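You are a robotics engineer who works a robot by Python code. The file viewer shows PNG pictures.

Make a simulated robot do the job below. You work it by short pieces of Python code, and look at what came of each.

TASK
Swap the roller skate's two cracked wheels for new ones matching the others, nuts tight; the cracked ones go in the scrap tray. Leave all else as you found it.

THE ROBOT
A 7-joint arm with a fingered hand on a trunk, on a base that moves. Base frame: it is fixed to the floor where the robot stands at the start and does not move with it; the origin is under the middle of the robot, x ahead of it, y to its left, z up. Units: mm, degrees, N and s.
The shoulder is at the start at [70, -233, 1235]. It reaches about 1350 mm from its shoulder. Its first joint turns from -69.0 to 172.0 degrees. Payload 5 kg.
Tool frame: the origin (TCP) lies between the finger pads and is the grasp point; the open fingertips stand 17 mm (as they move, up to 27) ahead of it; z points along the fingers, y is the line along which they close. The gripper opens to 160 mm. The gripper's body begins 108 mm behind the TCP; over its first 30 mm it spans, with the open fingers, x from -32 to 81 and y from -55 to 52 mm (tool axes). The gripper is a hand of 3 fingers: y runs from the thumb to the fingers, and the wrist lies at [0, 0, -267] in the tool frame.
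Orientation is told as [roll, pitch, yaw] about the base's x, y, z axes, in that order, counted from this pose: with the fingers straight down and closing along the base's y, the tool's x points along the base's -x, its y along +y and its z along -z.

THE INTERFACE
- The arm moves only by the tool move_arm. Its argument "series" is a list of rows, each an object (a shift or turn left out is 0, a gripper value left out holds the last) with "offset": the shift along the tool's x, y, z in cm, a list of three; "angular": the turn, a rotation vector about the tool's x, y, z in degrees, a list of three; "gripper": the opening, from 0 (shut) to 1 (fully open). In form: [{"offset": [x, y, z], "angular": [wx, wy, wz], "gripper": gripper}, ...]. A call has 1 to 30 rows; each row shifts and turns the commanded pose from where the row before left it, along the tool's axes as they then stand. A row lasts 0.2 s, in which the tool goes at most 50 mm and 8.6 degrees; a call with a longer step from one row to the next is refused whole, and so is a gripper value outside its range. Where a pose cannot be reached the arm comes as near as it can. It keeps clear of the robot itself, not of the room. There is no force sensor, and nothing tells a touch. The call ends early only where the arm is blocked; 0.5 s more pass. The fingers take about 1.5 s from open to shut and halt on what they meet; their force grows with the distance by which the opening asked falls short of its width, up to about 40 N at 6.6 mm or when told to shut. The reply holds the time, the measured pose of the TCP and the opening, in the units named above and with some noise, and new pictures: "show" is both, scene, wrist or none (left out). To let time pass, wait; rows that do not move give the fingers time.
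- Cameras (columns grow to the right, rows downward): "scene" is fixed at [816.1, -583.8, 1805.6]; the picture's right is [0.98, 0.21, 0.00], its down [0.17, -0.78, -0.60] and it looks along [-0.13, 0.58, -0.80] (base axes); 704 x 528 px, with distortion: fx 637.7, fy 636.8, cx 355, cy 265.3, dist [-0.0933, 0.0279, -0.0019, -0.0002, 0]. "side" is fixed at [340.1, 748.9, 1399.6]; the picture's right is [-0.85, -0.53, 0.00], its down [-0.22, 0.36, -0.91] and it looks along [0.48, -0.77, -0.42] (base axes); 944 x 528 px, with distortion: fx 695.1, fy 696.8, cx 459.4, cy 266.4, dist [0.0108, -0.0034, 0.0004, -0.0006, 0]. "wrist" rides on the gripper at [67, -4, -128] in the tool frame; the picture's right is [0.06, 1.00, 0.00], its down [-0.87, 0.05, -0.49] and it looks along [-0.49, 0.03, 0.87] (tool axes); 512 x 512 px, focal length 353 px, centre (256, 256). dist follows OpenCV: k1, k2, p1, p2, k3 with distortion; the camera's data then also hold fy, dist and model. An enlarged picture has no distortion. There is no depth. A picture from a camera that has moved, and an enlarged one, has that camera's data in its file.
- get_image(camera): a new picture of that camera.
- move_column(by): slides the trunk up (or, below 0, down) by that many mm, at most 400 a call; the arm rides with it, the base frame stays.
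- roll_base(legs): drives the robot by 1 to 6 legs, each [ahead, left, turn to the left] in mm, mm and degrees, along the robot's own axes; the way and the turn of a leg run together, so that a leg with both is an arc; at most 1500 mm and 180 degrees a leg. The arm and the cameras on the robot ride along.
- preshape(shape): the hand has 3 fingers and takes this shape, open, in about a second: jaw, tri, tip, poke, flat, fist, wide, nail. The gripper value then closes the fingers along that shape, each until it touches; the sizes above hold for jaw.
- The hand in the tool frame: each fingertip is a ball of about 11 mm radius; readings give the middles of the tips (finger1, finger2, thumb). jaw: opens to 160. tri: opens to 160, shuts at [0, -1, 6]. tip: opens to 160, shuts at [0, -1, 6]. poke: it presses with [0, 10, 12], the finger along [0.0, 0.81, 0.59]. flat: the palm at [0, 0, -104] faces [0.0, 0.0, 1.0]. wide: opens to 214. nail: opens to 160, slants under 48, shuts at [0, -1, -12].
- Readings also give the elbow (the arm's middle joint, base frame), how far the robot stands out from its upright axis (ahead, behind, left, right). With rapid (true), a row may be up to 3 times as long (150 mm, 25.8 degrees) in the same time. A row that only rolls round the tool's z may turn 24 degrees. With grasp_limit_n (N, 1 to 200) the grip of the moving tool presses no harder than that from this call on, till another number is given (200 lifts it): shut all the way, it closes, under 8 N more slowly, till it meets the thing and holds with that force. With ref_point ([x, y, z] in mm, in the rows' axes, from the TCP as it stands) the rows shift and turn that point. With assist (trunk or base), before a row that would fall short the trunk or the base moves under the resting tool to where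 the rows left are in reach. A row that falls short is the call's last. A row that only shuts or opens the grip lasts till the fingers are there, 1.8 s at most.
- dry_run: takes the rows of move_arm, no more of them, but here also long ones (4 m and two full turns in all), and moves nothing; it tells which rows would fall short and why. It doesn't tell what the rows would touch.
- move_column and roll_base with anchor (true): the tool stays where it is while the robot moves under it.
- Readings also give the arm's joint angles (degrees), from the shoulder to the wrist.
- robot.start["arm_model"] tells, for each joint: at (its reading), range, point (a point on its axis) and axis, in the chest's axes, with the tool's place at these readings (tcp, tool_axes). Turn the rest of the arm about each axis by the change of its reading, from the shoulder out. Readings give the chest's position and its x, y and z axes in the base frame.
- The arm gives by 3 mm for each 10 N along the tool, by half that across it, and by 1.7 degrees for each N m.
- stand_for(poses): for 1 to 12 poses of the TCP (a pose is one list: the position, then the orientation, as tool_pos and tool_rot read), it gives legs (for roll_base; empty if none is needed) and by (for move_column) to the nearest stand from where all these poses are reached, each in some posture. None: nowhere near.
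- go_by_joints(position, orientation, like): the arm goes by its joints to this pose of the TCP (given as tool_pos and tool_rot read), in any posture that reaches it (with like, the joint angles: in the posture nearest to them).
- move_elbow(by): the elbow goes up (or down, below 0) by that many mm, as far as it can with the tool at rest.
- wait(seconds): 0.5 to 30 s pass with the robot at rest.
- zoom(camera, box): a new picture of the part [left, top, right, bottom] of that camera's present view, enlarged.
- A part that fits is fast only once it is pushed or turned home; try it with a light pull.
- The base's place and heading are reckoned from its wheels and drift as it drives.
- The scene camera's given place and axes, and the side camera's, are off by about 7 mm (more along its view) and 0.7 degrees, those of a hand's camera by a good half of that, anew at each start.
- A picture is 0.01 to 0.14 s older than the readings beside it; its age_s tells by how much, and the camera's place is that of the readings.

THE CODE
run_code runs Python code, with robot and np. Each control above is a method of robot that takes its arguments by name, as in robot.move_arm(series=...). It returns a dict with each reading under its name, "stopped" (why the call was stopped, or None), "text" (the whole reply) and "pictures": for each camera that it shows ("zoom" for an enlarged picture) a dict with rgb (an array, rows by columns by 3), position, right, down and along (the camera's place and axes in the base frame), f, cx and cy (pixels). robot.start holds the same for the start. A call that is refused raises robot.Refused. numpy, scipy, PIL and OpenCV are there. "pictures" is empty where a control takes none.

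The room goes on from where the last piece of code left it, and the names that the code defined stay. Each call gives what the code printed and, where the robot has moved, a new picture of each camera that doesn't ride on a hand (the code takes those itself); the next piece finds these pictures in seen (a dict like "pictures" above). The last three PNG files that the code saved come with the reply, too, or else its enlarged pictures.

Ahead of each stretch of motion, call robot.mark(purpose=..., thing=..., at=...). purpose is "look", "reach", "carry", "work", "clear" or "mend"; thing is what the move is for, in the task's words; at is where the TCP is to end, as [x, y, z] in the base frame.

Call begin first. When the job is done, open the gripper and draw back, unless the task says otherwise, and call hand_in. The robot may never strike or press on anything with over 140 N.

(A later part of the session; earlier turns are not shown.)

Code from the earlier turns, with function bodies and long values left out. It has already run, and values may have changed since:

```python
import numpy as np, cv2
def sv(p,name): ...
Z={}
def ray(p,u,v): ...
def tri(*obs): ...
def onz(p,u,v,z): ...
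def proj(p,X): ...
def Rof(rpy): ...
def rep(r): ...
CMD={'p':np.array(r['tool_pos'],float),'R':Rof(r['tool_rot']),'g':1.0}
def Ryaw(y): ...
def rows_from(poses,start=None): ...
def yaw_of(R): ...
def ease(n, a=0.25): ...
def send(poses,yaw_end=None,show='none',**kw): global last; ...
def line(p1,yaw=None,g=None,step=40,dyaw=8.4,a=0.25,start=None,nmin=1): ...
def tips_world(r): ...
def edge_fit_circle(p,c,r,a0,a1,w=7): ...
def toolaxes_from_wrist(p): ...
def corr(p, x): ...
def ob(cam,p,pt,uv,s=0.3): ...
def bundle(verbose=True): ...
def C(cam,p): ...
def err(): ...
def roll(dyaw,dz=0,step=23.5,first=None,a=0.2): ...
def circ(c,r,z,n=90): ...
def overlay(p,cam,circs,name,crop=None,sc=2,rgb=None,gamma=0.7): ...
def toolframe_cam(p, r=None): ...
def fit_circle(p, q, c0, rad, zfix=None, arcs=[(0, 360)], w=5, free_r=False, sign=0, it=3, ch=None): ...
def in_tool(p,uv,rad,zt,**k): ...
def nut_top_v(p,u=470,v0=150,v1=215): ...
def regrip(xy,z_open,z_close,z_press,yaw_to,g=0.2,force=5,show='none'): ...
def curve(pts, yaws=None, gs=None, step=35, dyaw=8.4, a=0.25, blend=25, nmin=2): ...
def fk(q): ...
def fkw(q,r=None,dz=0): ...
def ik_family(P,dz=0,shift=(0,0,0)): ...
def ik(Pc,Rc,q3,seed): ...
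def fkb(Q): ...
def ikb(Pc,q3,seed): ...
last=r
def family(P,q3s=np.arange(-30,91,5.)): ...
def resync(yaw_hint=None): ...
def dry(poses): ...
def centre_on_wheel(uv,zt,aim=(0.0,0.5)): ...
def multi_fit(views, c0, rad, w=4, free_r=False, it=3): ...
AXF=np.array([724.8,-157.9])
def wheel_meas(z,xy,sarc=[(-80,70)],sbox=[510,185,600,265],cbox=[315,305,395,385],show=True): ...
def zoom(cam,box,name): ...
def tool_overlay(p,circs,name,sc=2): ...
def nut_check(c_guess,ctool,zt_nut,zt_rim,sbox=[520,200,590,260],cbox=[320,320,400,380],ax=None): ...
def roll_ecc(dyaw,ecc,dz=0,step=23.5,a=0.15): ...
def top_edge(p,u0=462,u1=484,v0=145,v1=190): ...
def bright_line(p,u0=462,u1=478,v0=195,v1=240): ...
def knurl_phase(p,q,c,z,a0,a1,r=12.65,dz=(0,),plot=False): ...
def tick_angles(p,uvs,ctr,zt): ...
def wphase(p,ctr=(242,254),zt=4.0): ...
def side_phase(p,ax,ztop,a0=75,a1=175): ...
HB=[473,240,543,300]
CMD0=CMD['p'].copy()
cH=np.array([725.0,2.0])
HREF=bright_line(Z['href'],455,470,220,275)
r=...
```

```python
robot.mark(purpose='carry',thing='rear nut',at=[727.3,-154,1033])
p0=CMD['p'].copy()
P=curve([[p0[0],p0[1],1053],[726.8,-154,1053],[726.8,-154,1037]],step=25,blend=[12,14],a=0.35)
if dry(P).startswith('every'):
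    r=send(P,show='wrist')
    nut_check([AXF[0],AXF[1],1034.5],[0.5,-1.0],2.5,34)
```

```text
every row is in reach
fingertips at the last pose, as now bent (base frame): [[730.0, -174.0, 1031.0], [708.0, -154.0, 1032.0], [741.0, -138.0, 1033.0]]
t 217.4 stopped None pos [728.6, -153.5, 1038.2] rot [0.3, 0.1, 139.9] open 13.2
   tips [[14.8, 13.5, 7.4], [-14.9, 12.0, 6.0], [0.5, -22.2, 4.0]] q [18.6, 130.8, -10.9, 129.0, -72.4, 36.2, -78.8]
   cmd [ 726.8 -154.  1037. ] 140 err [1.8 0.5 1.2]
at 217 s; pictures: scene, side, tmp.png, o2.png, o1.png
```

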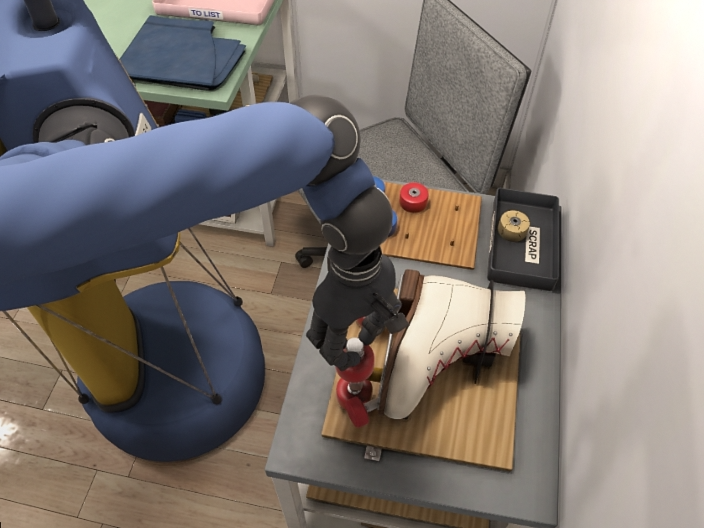

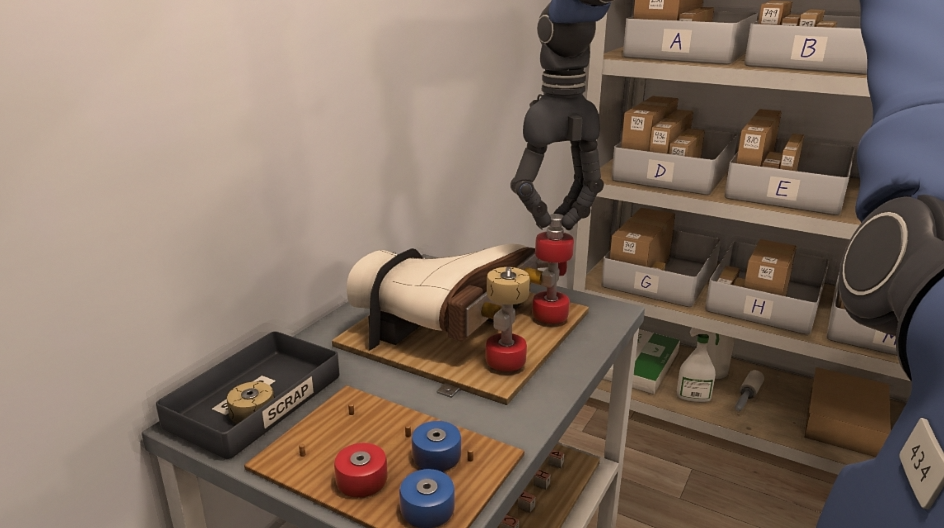

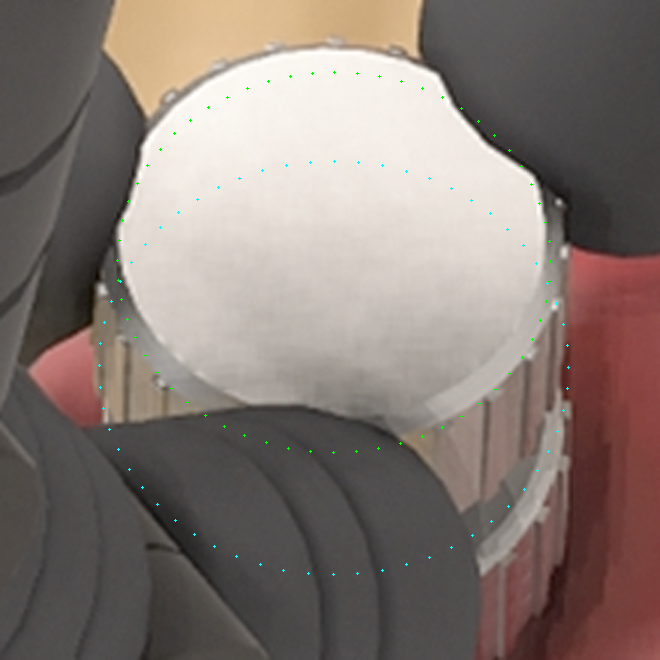

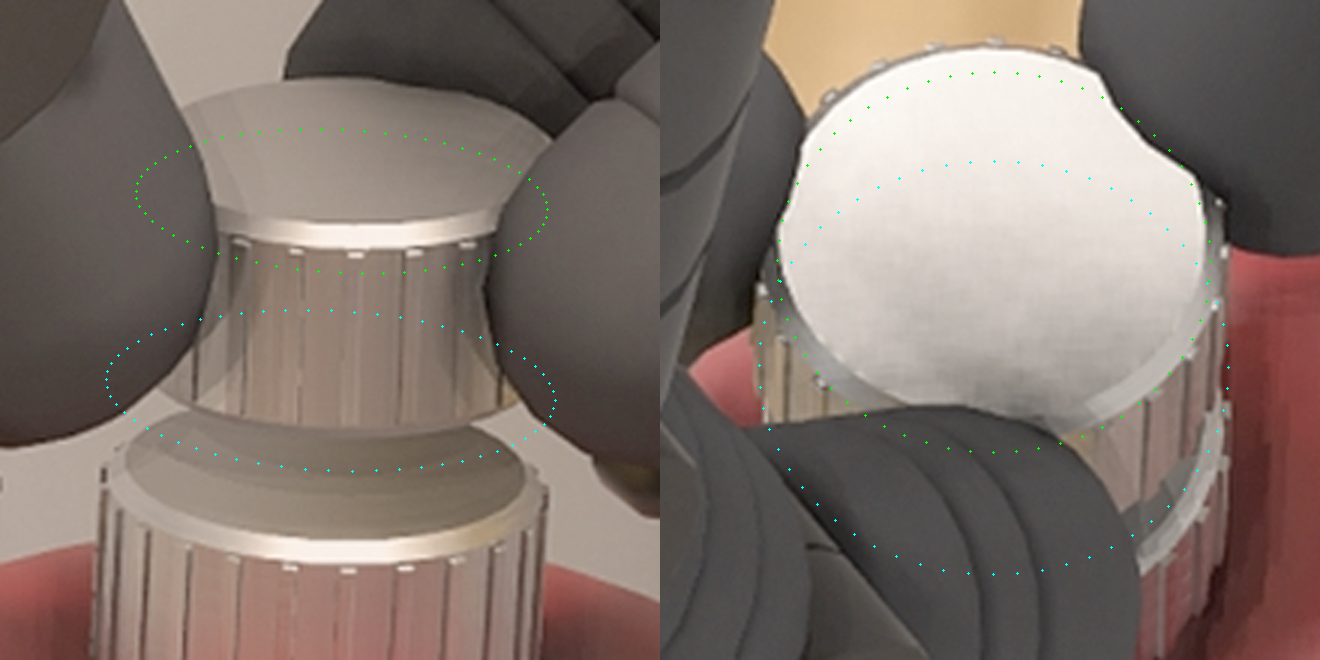

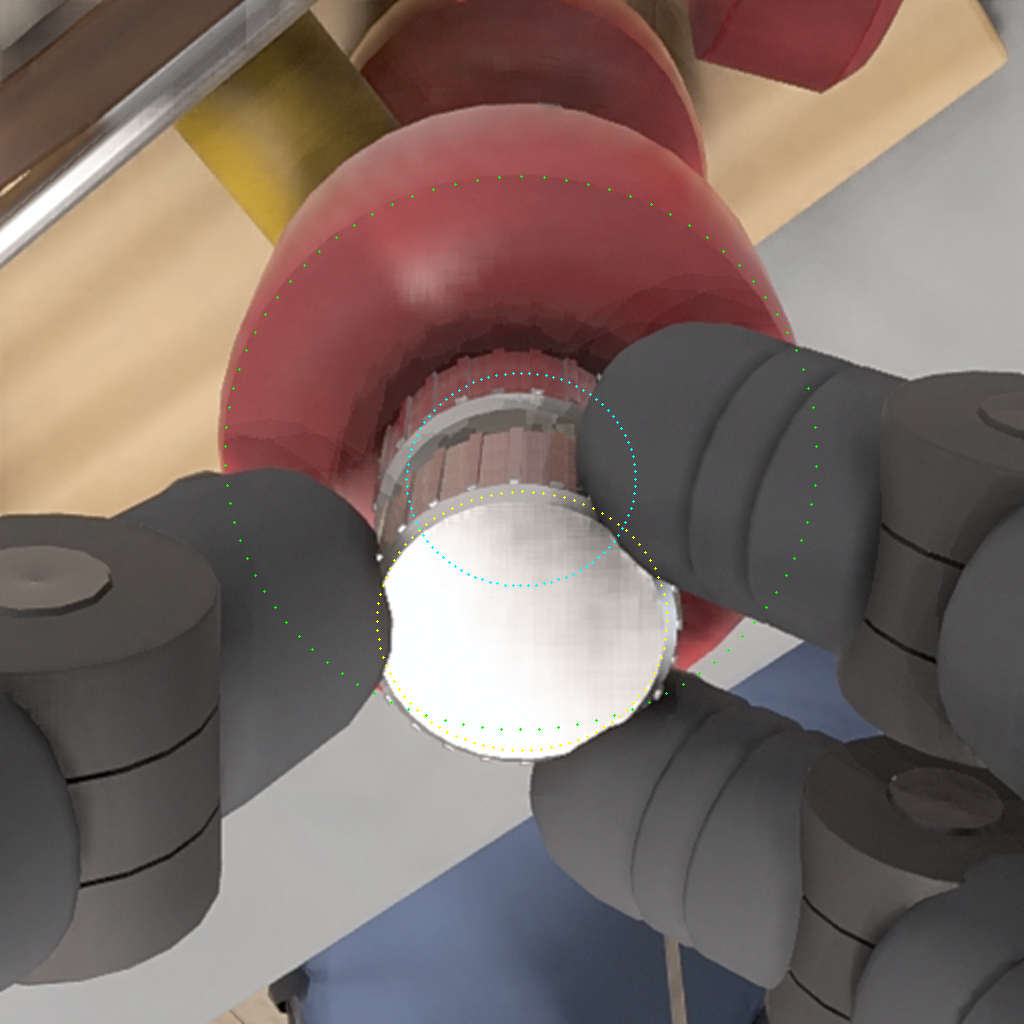

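```python
p0=CMD['p'].copy()
r=send([(p0+[0,0,-3],CMD['R'],None),(p0+[0,0,-6],CMD['R'],None),(p0+[0,0,-7.4],CMD['R'],None)])
zoom('side',[520,200,590,260],'e4')
robot.mark(purpose='clear',thing='rear nut',at=[727.3,-154,1060])
p0=CMD['p'].copy()
r=send([(p0,CMD['R'],0.14),(p0,CMD['R'],0.22),(p0+[0,0,2],CMD['R'],0.28)])
zoom('side',[520,200,590,260],'e3');zoom('wrist',[156,120,356,320],'e2');
```

```text
t 218.3 stopped None pos [728.0, -155.4, 1031.8] rot [0.3, 0.1, 139.9] open 13.2
   tips [[14.8, 13.5, 7.4], [-14.9, 12.0, 6.0], [0.5, -22.2, 4.0]] q [18.8, 130.3, -11.6, 129.3, -72.2, 35.4, -78.7]
   cmd [ 726.8 -154.  1029.6] 140 err [ 1.2 -1.4  2.2]
t 220.1 stopped None pos [727.7, -154.6, 1033.2] rot [0.3, 0.1, 139.9] open 44.7
   tips [[14.9, 32.9, 6.1], [-15.5, 33.1, 6.2], [0.0, -33.8, 4.7]] q [18.8, 130.4, -11.4, 129.3, -72.2, 35.5, -78.7]
   cmd [ 726.8 -154.  1031.6] 140 err [ 0.9 -0.6  1.6]
at 220 s; pictures: scene, side, e4.png, e3.png, e2.png
```

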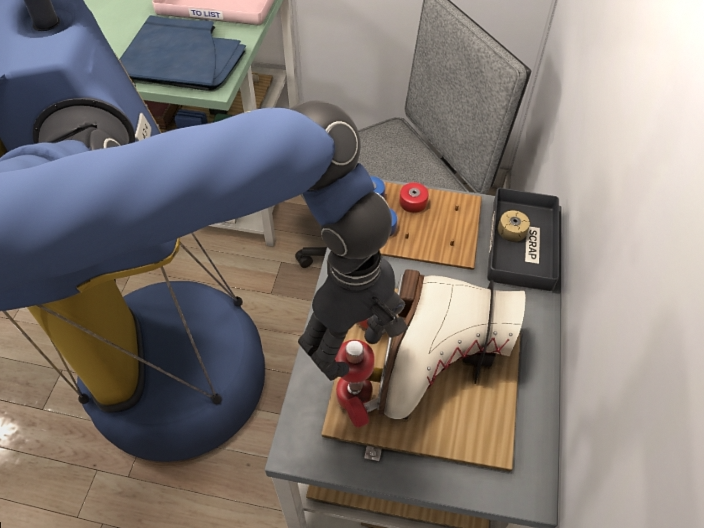

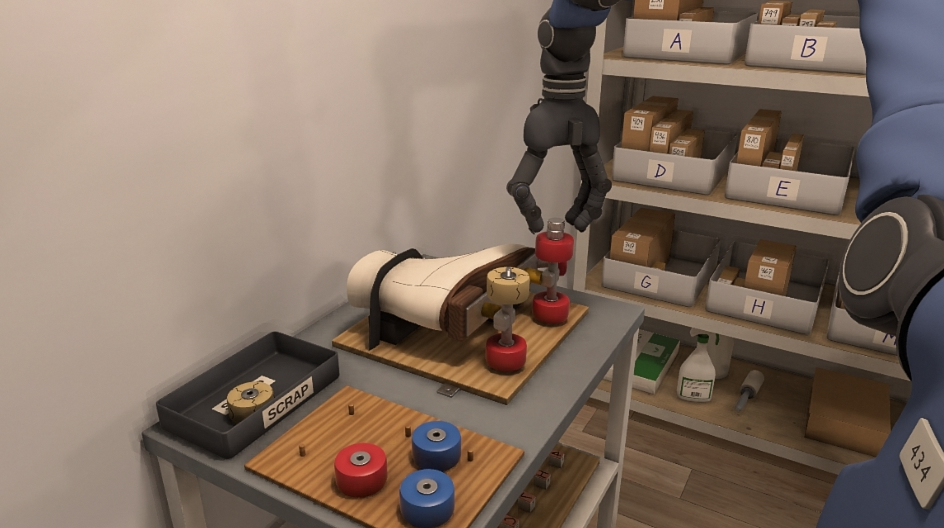

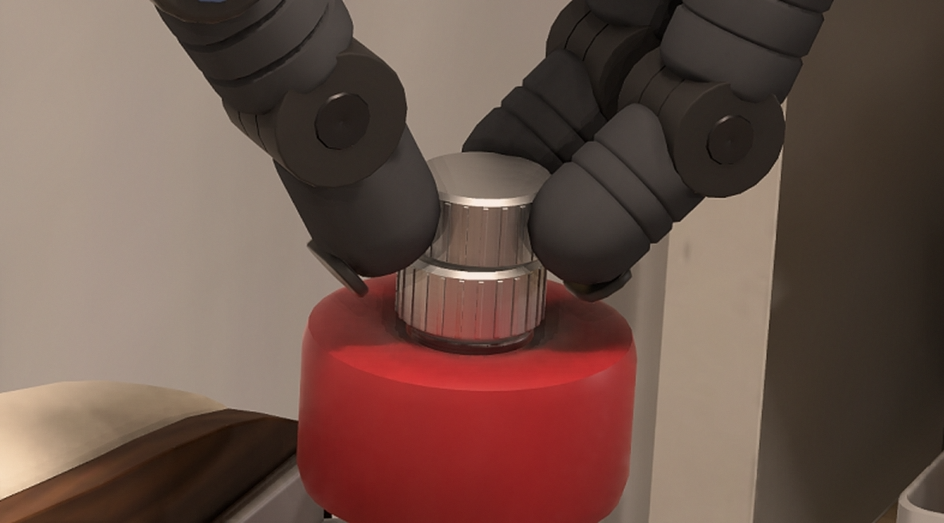

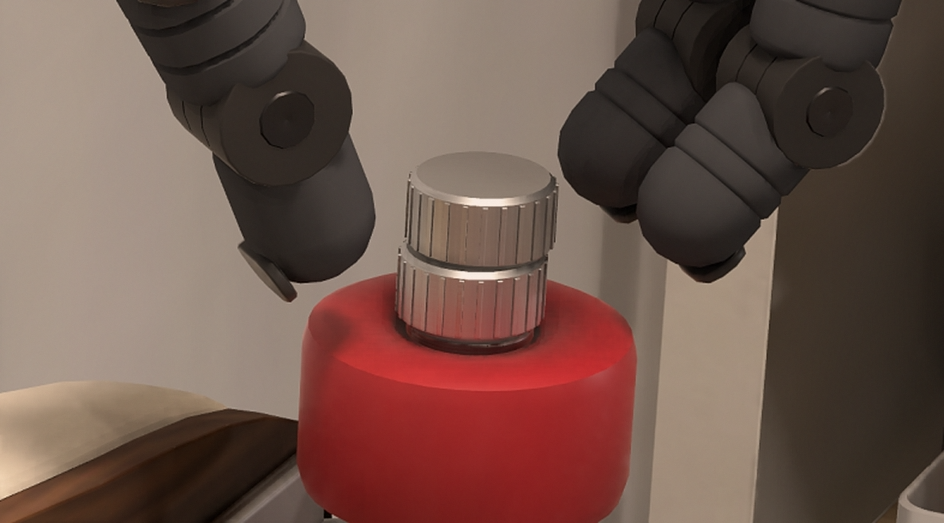

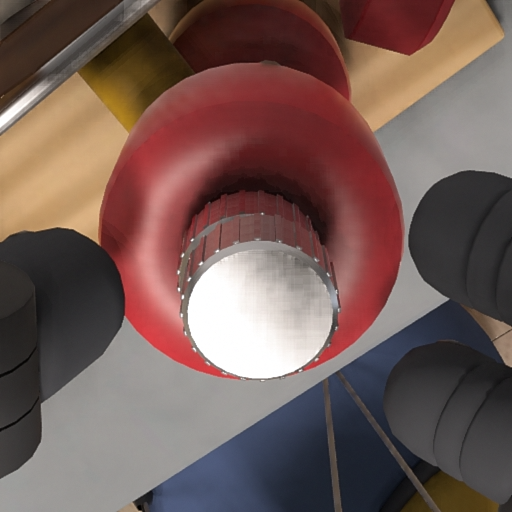

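```python
g=in_tool(Z['e2'],(260,313),11.55,2.6,w=3,free_r=True);parkH=np.array(last['tool_pos'])+Rof(last['tool_rot'])@g[0];parkH_cmd=CMD['p']+CMD['R']@g[0];print(g,parkH,parkH_cmd)
robot.mark(purpose='reach',thing='rear cracked wheel',at=[725.5,2.5,1001])
p0=CMD['p'].copy();tg=np.array([725.0,2.0,0])-Ryaw(137)@np.array([0,1.0,0])
P=curve([p0+[0,0,32],[tg[0],tg[1],1064],[tg[0],tg[1],1000.3]],yaws=[140,137,137],gs=[0.32,0.47,0.47],step=27,blend=[14,28],a=0.3)
print([np.round(p[0]).tolist() for p in P])
P+=[(P[-1][0],P[-1][1],0.0)]
if dry(P).startswith('every'):
    r=send(P,yaw_end=137,grasp_limit_n=20,show='wrist')
    zoom('wrist',[126,120,386,380],'e2');zoom('side',[460,225,560,313],'e1')
```

```text
(array([-0.16, -1.13,  2.6 ]), np.float64(11.651586009539708), np.float64(0.039567266670820445)) [ 728.3  -153.65 1030.59] [ 727.4  -153.03 1029.  ]
[[727.0, -154.0, 1038.0], [727.0, -154.0, 1048.0], [727.0, -148.0, 1062.0], [727.0, -126.0, 1064.0], [726.0, -100.0, 1064.0], [726.0, -75.0, 1064.0], [726.0, -50.0, 1064.0], [726.0, -24.0, 1064.0], [726.0, -2.0, 1054.0], [726.0, 3.0, 1033.0], [726.0, 3.0, 1016.0], [726.0, 3.0, 1007.0], [726.0, 3.0, 1000.0]]
every row is in reach
fingertips at the last pose, as now bent (base frame): [[715.0, -32.0, 996.0], [693.0, -12.0, 996.0], [749.0, 27.0, 997.0]]
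t 224.6 stopped None pos [726.7, 4.0, 1001.3] rot [0.1, -0.1, 137.0] open 49.1
   tips [[15.3, 36.2, 5.5], [-15.1, 34.6, 5.5], [0.4, -34.3, 4.3]] q [-1.6, 132.4, 10.3, 134.1, -61.9, 33.6, -52.3]
   cmd [ 725.68    2.73 1000.3 ] 137 err [1.02 1.27 1.  ]
at 225 s; pictures: scene, side, e2.png, e1.png
```

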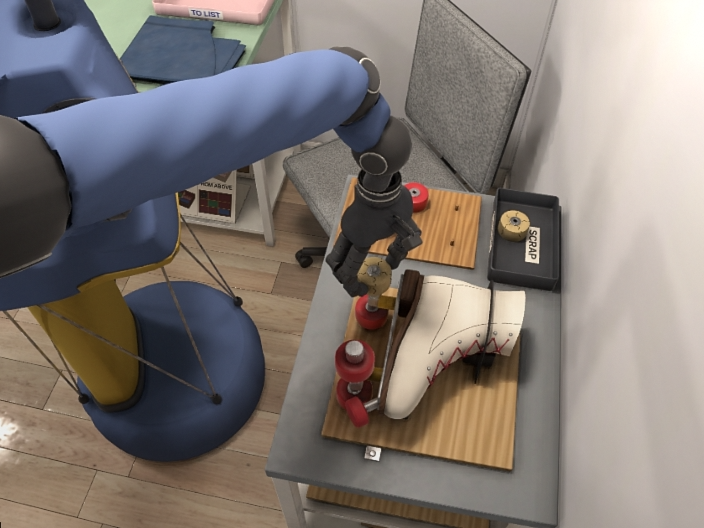

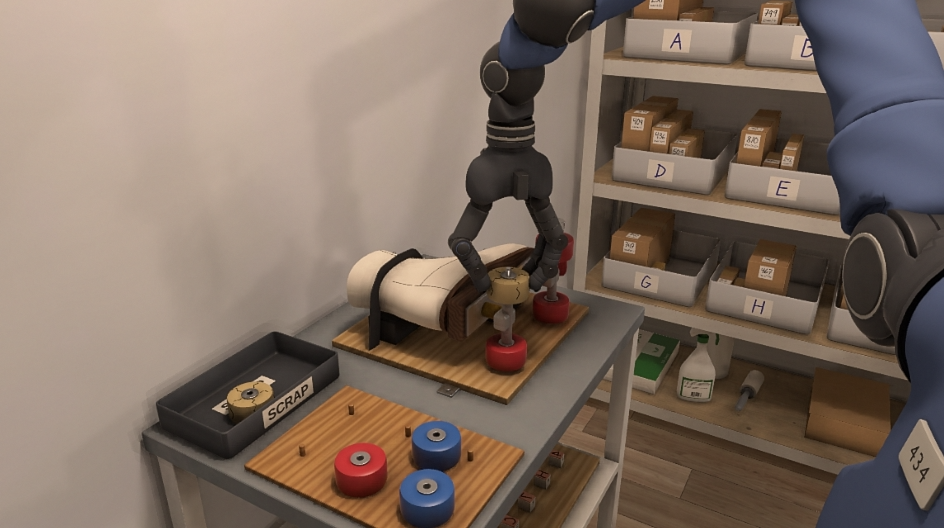

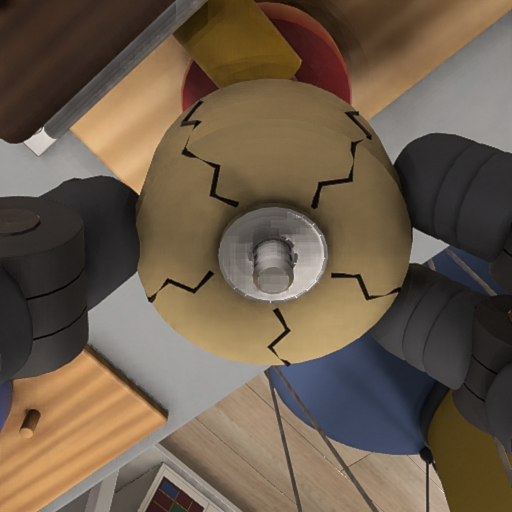

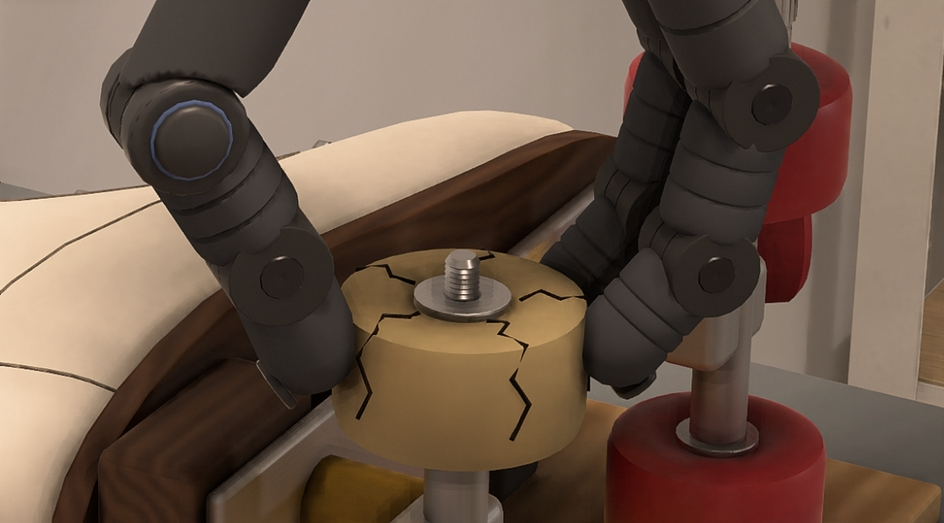

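```python
b=in_tool(Z['e2'],(273,254),10.9,-4.2,w=4,free_r=True);Rl=Rof(last['tool_rot']);axH=np.array(last['tool_pos'])+Rl@b[0];print(b,axH,CMD['p']+CMD['R']@b[0])
zoom('scene',[335,245,415,305],'e4')
qs=C('side',Z['e1']);qc=C('scene',Z['e4'])
m=multi_fit([(Z['e1'],qs,[(-40,260)]),(Z['e4'],qc,[(-180,40)])],[722.1,-3.1,1005.3],10.9,w=4);print('rear bearing',m)
print('wheel 1',tri((C('scene',seen['scene']),515,220.5),(C('side',Z['t5']),336,206)))
robot.mark(purpose='carry',thing='rear cracked wheel',at=[978,207,885])
p0=CMD['p'].copy()
r=send(line(p0+[0,0,60],step=12,a=0.25))
zoom('side',[460,205,560,313],'e1')
print(r['opening'])
```

```text
(array([ 0.74,  1.25, -4.2 ]), np.float64(10.539483282631817), np.float64(0.11100499258563712)) [ 726.4     2.58 1005.5 ] [ 725.37    1.31 1004.5 ]
rear bearing (array([ 721.75,   -2.98, 1005.09]), 10.9, np.float64(0.24900023525293385))
wheel 1 (array([951.14, 256.35, 887.61]), [0.1, 0.1])
t 226.5 stopped None pos [725.4, 2.1, 1061.6] rot [0.1, -0.1, 137.0] open 48.6
   tips [[14.7, 35.2, 6.3], [-14.9, 34.2, 6.6], [0.3, -35.2, 3.7]] q [2.0, 134.0, 12.5, 131.3, -65.9, 40.1, -55.3]
   cmd [ 725.68    2.73 1060.3 ] 137 err [-0.28 -0.63  1.3 ]
48.6
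at 226 s; pictures: scene, side, e4.png, e1.png
```

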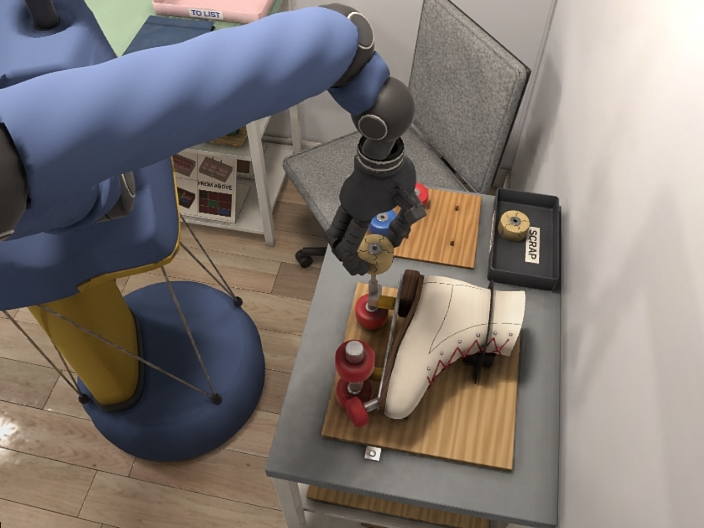

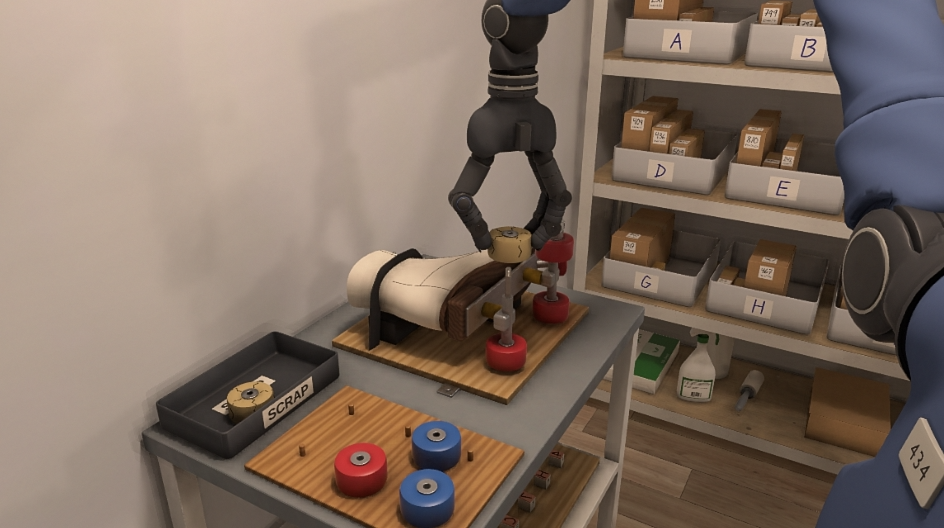

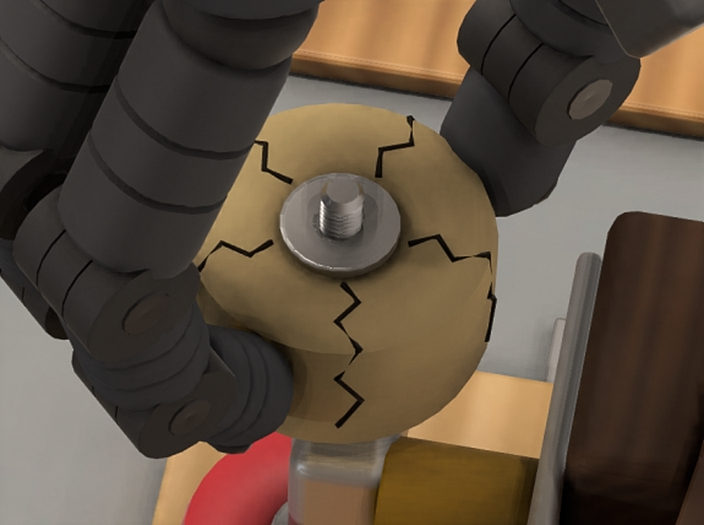

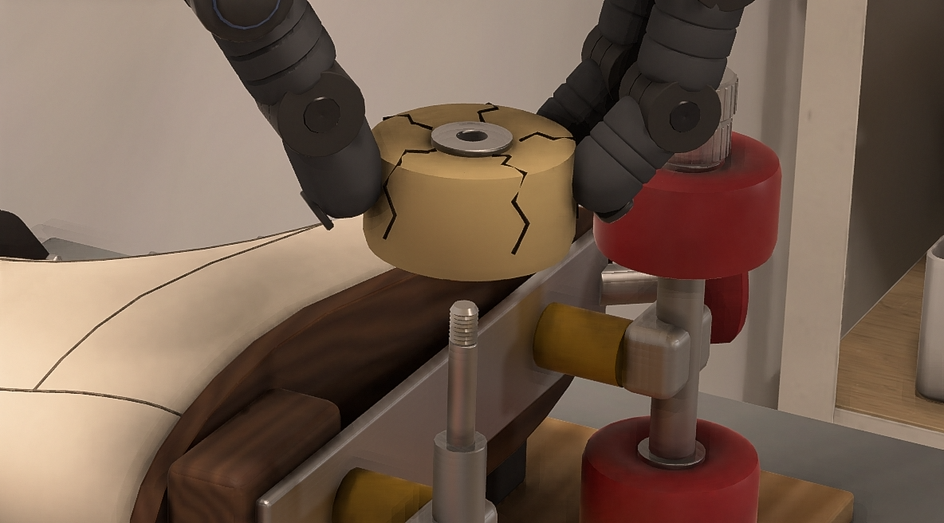

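```python
AXH=np.array([721.8,-3.0])
P=curve([[790,90,1068],[980.5,207.5,1020],[980.5,207.5,932]],yaws=[137,137,137],step=42,blend=[50,45],a=0.3)
print([np.round(p[0]).tolist() for p in P])
t=dry(P+[(np.array([980.5,207.5,884]),Ryaw(137),None)])
if t.startswith('every'):
    r=send(P,show='wrist'); sv(r['pictures']['wrist'],'w5.png')
    zoom('scene',[470,160,610,300],'t3');zoom('side',[145,270,350,465],'t4')
```

```text
[[732.0, 11.0, 1061.0], [740.0, 23.0, 1062.0], [755.0, 42.0, 1064.0], [776.0, 69.0, 1065.0], [805.0, 97.0, 1063.0], [838.0, 120.0, 1056.0], [872.0, 141.0, 1047.0], [906.0, 162.0, 1039.0], [940.0, 182.0, 1030.0], [970.0, 201.0, 1012.0], [980.0, 207.0, 981.0], [980.0, 208.0, 957.0], [980.0, 208.0, 942.0], [980.0, 208.0, 932.0]]
every row is in reach
fingertips at the last pose, as now bent (base frame): [[968.0, 171.0, 879.0], [947.0, 192.0, 879.0], [1005.0, 233.0, 881.0]]
t 229.8 stopped None pos [981.3, 209.5, 932.2] rot [0.2, -0.1, 137.0] open 48.6
   tips [[14.7, 35.2, 6.3], [-14.9, 34.2, 6.6], [0.3, -35.2, 3.7]] q [-45.5, 142.9, 38.0, 96.3, -65.0, 31.1, -59.5]
   cmd [980.5 207.5 932. ] 137 err [0.8 2.  0.2]
at 230 s; pictures: scene, side, w5.png, t3.png, t4.png
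```

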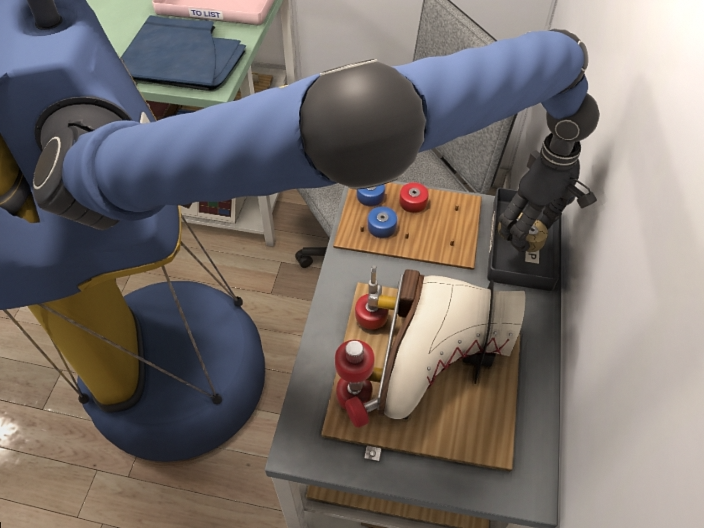

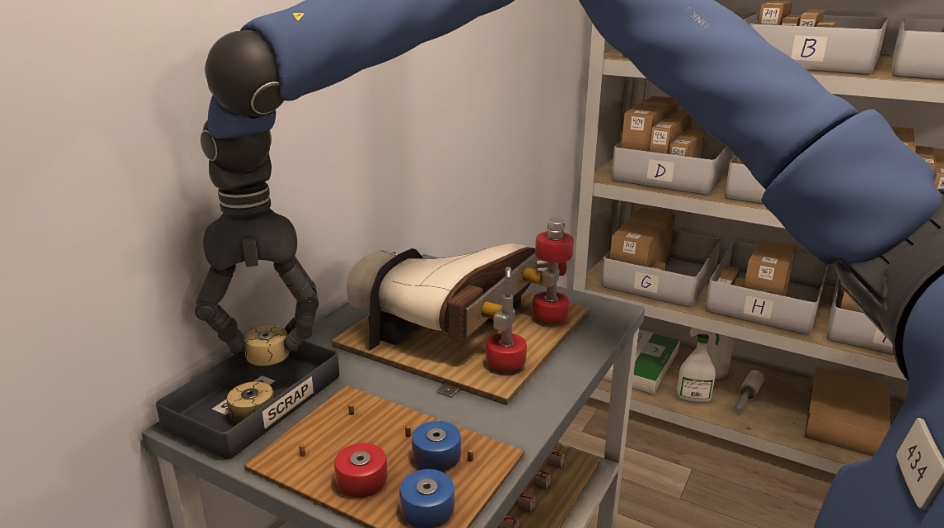

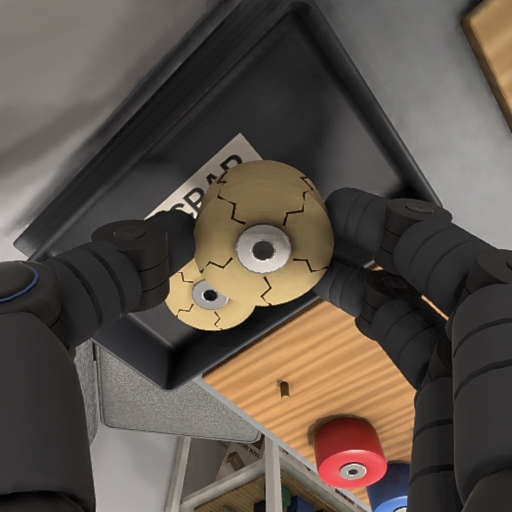

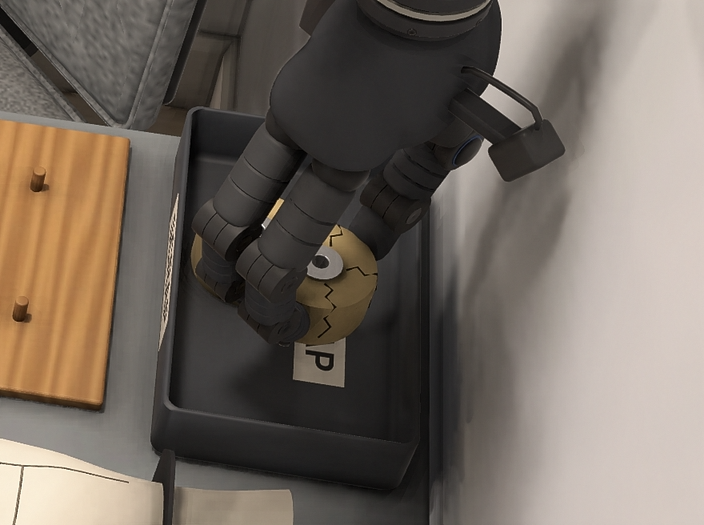

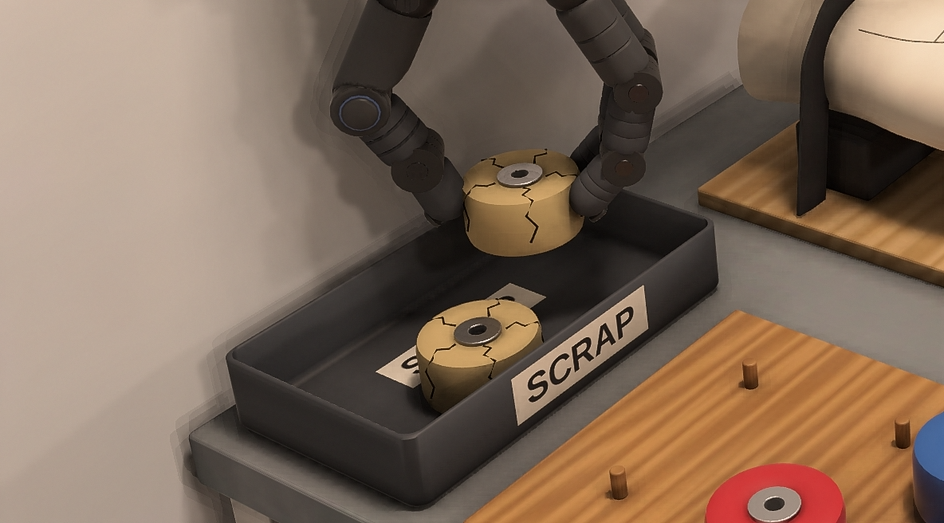

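```python
hw=tri((C('scene',Z['t3']),321,262),(C('side',Z['t4']),520,174));print(hw, np.linalg.norm(hw[0][:2]-[951.1,256.4]))
w5=last['pictures']['wrist'];q5=C('wrist',w5)
print('red far',onz(q5,352,470,892),'wheel1',onz(q5,210,295,887.6))
```

```text
(array([976.7 , 197.32, 935.21]), [0.4, 0.4]) 64.38796099234584
red far [753.68 292.74 892.  ] wheel1 [954.66 266.63 887.6 ]
at 230 s; pictures: none, as the robot has not moved
```

```python
p0=CMD['p'].copy()
r=send(line(p0+[1,0,-47.5],step=13,a=0.3))
zoom('side',[145,320,350,465],'t4')
if abs(r['tool_pos'][2]-885)<3:
    robot.mark(purpose='clear',thing='rear cracked wheel',at=[981,208,935])
    p0=CMD['p'].copy()
    r=send([(p0,CMD['R'],0.365),(p0,CMD['R'],0.365)]+line(p0+[0,0,45],step=20,a=0.3))
    robot.mark(purpose='reach',thing='second new red wheel',at=[753,293,883])
    P=curve([[900,238,948],[752.5,291,948],[752.5,291,925]],yaws=[148,182,183],gs=[0.42,0.48,0.48],step=35,blend=[30,15],a=0.3)
    if dry(P+[(np.array([752.5,291,883]),Ryaw(183),None)]).startswith('every'):
        r=send(P,yaw_end=183,show='wrist')
        zoom('wrist',[156,120,356,320],'e2');zoom('side',[145,320,450,505],'t5')
```

```text
t 231.3 stopped None pos [980.2, 208.5, 885.5] rot [0.1, -0.1, 137.0] open 48.6
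   tips [[14.7, 35.2, 6.3], [-14.9, 34.2, 6.6], [0.3, -35.2, 3.7]] q [-48.7, 142.1, 38.0, 97.3, -62.7, 27.9, -58.3]
   cmd [981.5 207.5 884.5] 137 err [-1.3  1.   1. ]
t 233.6 stopped None pos [981.8, 209.1, 931.2] rot [0.1, -0.1, 137.0] open 58.5
   tips [[14.8, 39.2, 6.0], [-14.9, 38.4, 5.9], [0.1, -40.2, 3.8]] q [-45.8, 142.8, 38.4, 96.0, -65.3, 31.1, -59.8]
   cmd [981.5 207.5 929.5] 137 err [0.3 1.6 1.7]
every row is in reach
fingertips at the last pose, as now bent (base frame): [[770.0, 252.0, 877.0], [740.0, 251.0, 877.0], [751.0, 331.0, 879.0]]
t 236.1 stopped None pos [752.1, 290.2, 925.6] rot [0.3, 0.0, -177.1] open 75.7
   tips [[14.8, 49.5, 6.0], [-15.2, 47.8, 6.1], [-0.1, -49.5, 4.5]] q [-44.2, 144.1, 51.2, 122.3, -63.9, 25.5, -75.8]
   cmd [752.5 291.  925. ] 183 err [-0.4 -0.8  0.6]
at 236 s; pictures: scene, side, t4.png, e2.png, t5.png
```

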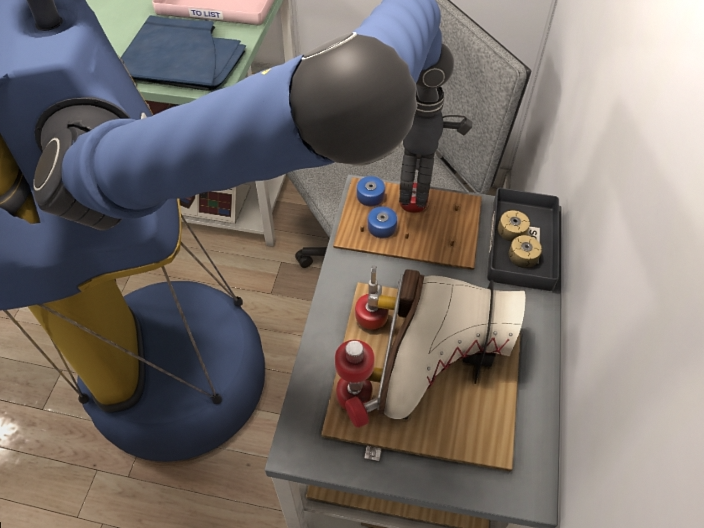

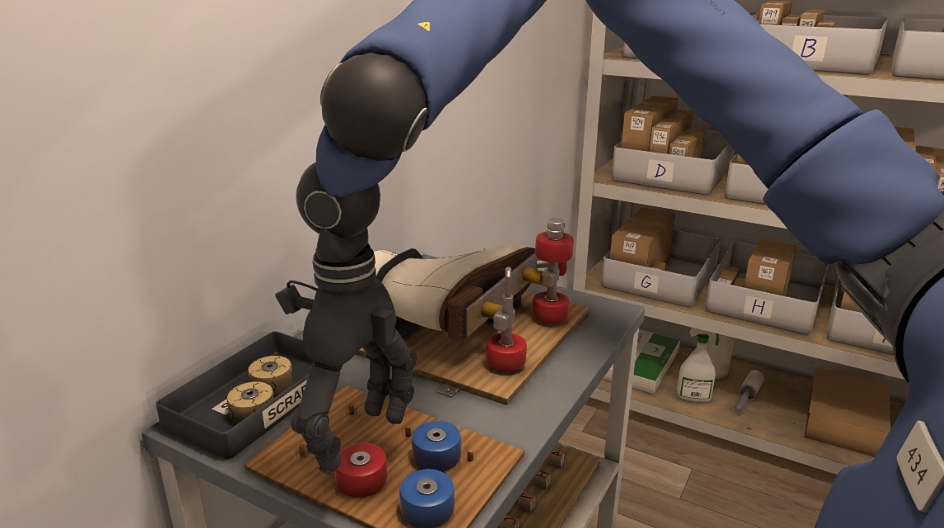

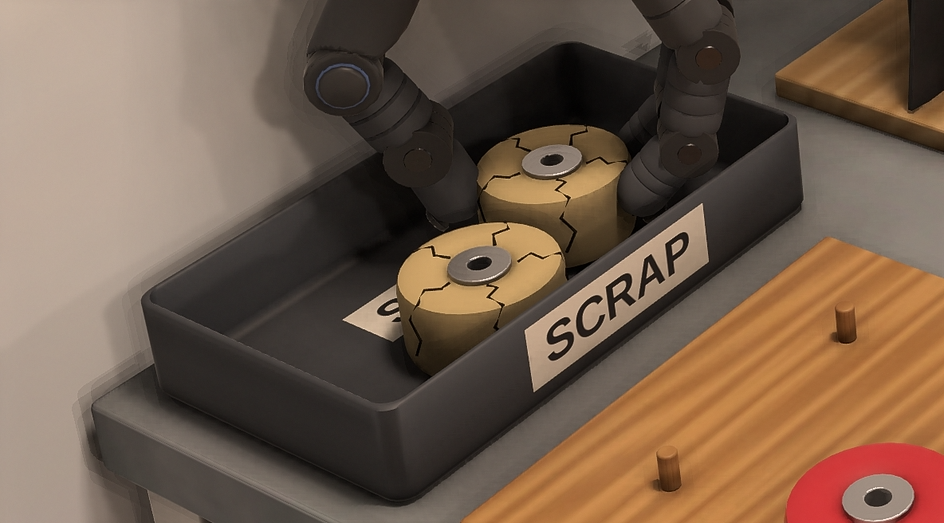

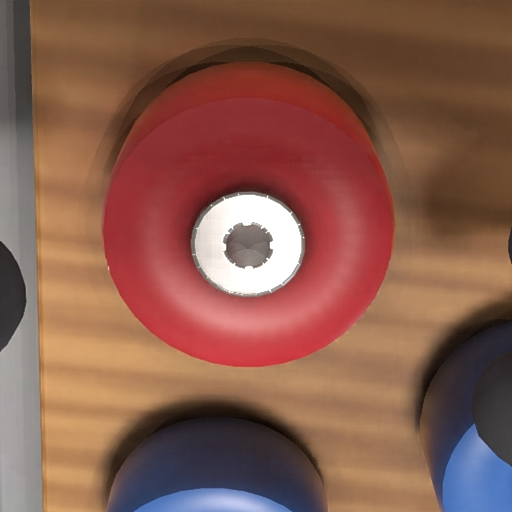

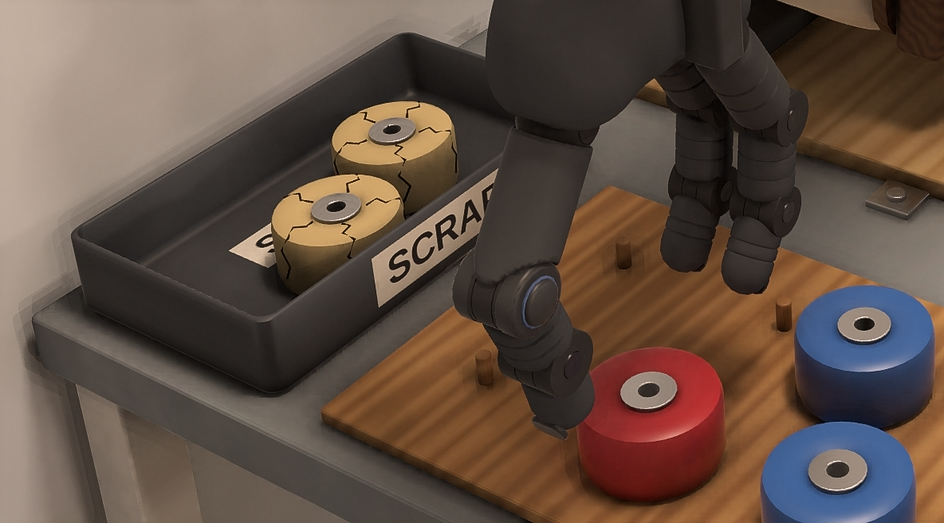

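```python
d=centre_on_wheel((248,244),33.6)
p1=CMD['p']+d;p1[2]=882.8;print(d,p1)
P=curve([[p1[0],p1[1],912],p1],yaws=[190,190],gs=[0.44,0.44],step=14,blend=8,a=0.3)
P+=[(P[-1][0],P[-1][1],0.0)]
if dry(P).startswith('every'):
    r=send(P,yaw_end=190,grasp_limit_n=20,show='wrist')
    zoom('wrist',[126,120,386,380],'e2');zoom('side',[290,380,450,520],'e1')
```

```text
bearing (array([-1.16, -3.24, 33.6 ]), np.float64(10.195566832481346), np.float64(0.05117318312568386))
rim (array([-1.36, -3.3 , 35.6 ]), np.float64(27.84798237303611), np.float64(0.05538525648616499))
at [750.59 293.24 889.98]
[-1.55  3.72  0.  ] [750.95 294.72 882.8 ]
every row is in reach
fingertips at the last pose, as now bent (base frame): [[775.0, 249.0, 877.0], [745.0, 244.0, 877.0], [743.0, 343.0, 879.0]]
t 239.0 stopped None pos [753.5, 294.1, 881.9] rot [0.2, 0.2, -170.1] open 49.1
   tips [[15.3, 33.9, 6.6], [-14.5, 35.2, 5.4], [0.1, -36.5, 3.7]] q [-47.6, 144.9, 49.9, 122.9, -61.5, 21.0, -81.5]
   cmd [750.95 294.72 882.8 ] 190 err [ 2.55 -0.62 -0.9 ]
at 239 s; pictures: scene, side, e2.png, e1.png
```

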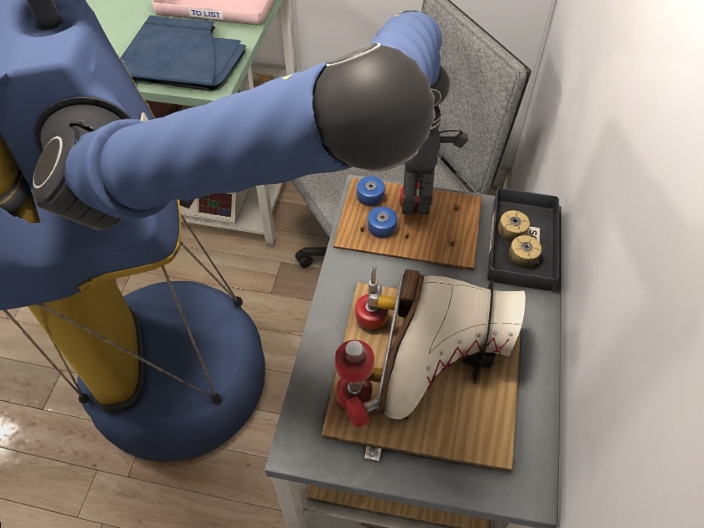

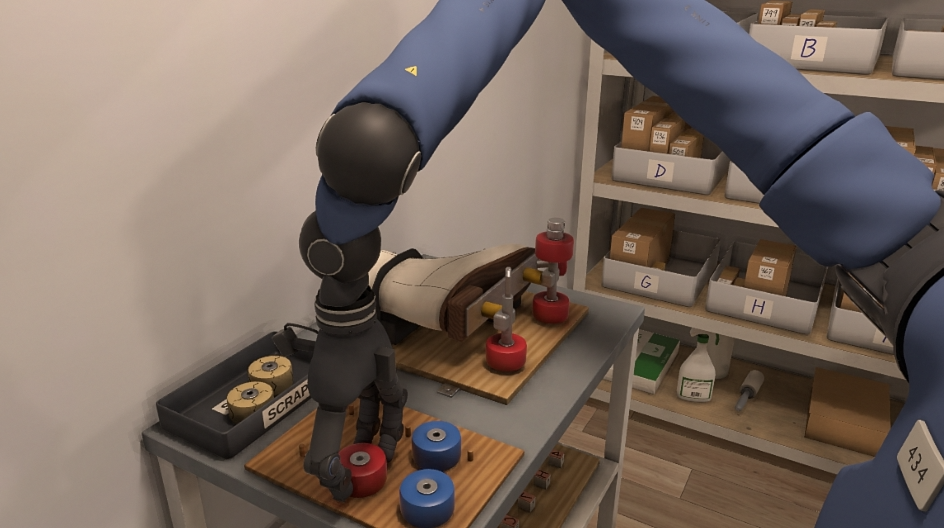

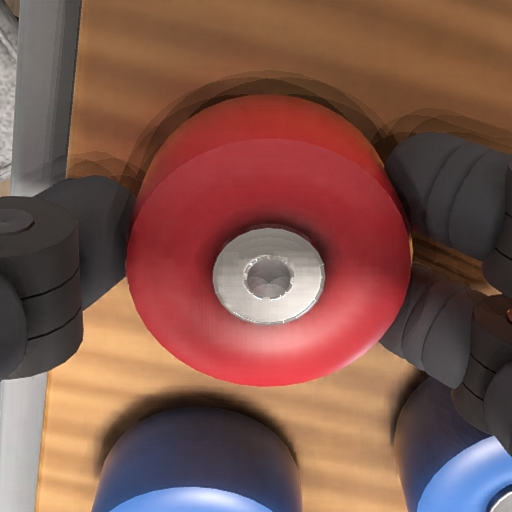

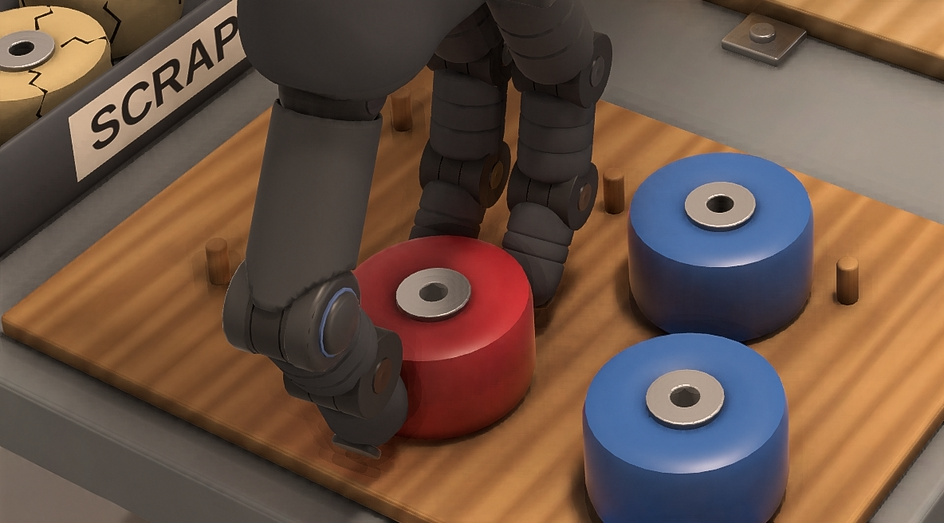

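```python
wr=in_tool(Z['e2'],(269,271),28.1,-7.3,w=5,arcs=[(70,290)],free_r=True);print('rim',wr)
robot.mark(purpose='carry',thing='second new red wheel',at=[727,1.5,996])
tg=np.array([725.3,1.6,0])-Ryaw(145)@np.array([wr[0][0],wr[0][1],0]);print(tg)
p0=CMD['p'].copy()
P=[(p0+[0.8,0,6],CMD['R'],None),(p0+[0.8,0,16],CMD['R'],None)]
CMDs=dict(CMD);CMD['p']=P[-1][0]
P+=curve([p0+[0.8,0,75],[738,130,1075],[tg[0],tg[1],1072],[tg[0],tg[1],1045]],yaws=[190,160,145,145],step=36,blend=[35,50,18],a=0.2)
CMD.update(CMDs)
print([np.round(p[0]).tolist() for p in P])
HS=[465,215,555,295];HC=[335,225,415,305]
if dry(P).startswith('every'):
    r=send(P,yaw_end=145,show='wrist')
    zoom('wrist',[126,120,386,380],'e2')
    m=wheel_meas(r['tool_pos'][2]+9,AXH,sarc=[(-150,60)],sbox=HS,cbox=HC)
```

```text
rim (array([-1.88,  0.79, -7.3 ]), np.float64(28.039847131104363), np.float64(0.05769702781125119))
[727.29   1.17   0.  ]
[[752.0, 295.0, 889.0], [752.0, 295.0, 899.0], [752.0, 295.0, 908.0], [752.0, 295.0, 927.0], [751.0, 287.0, 957.0], [749.0, 261.0, 982.0], [747.0, 232.0, 1002.0], [744.0, 204.0, 1023.0], [742.0, 175.0, 1043.0], [739.0, 144.0, 1061.0], [736.0, 110.0, 1072.0], [733.0, 75.0, 1074.0], [730.0, 39.0, 1073.0], [728.0, 8.0, 1070.0], [727.0, 1.0, 1054.0], [727.0, 1.0, 1045.0]]
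every row is in reach
fingertips at the last pose, as now bent (base frame): [[720.0, -36.0, 1040.0], [695.0, -19.0, 1040.0], [748.0, 30.0, 1042.0]]
t 242.7 stopped None pos [728.4, 1.4, 1047.1] rot [0.3, 0.1, 144.9] open 48.7
   tips [[15.3, 33.9, 6.6], [-14.5, 35.2, 5.4], [0.1, -36.5, 3.7]] q [-0.2, 130.2, 15.9, 131.4, -70.2, 38.0, -63.5]
   cmd [ 727.29    1.17 1045.  ] 145 err [1.11 0.23 2.1 ]
bearing top (array([ 723.13,   -4.62, 1056.01]), 10.9, np.float64(0.29704431260475095))
at 243 s; pictures: scene, side, e1.png, e4.png, o1.png
```

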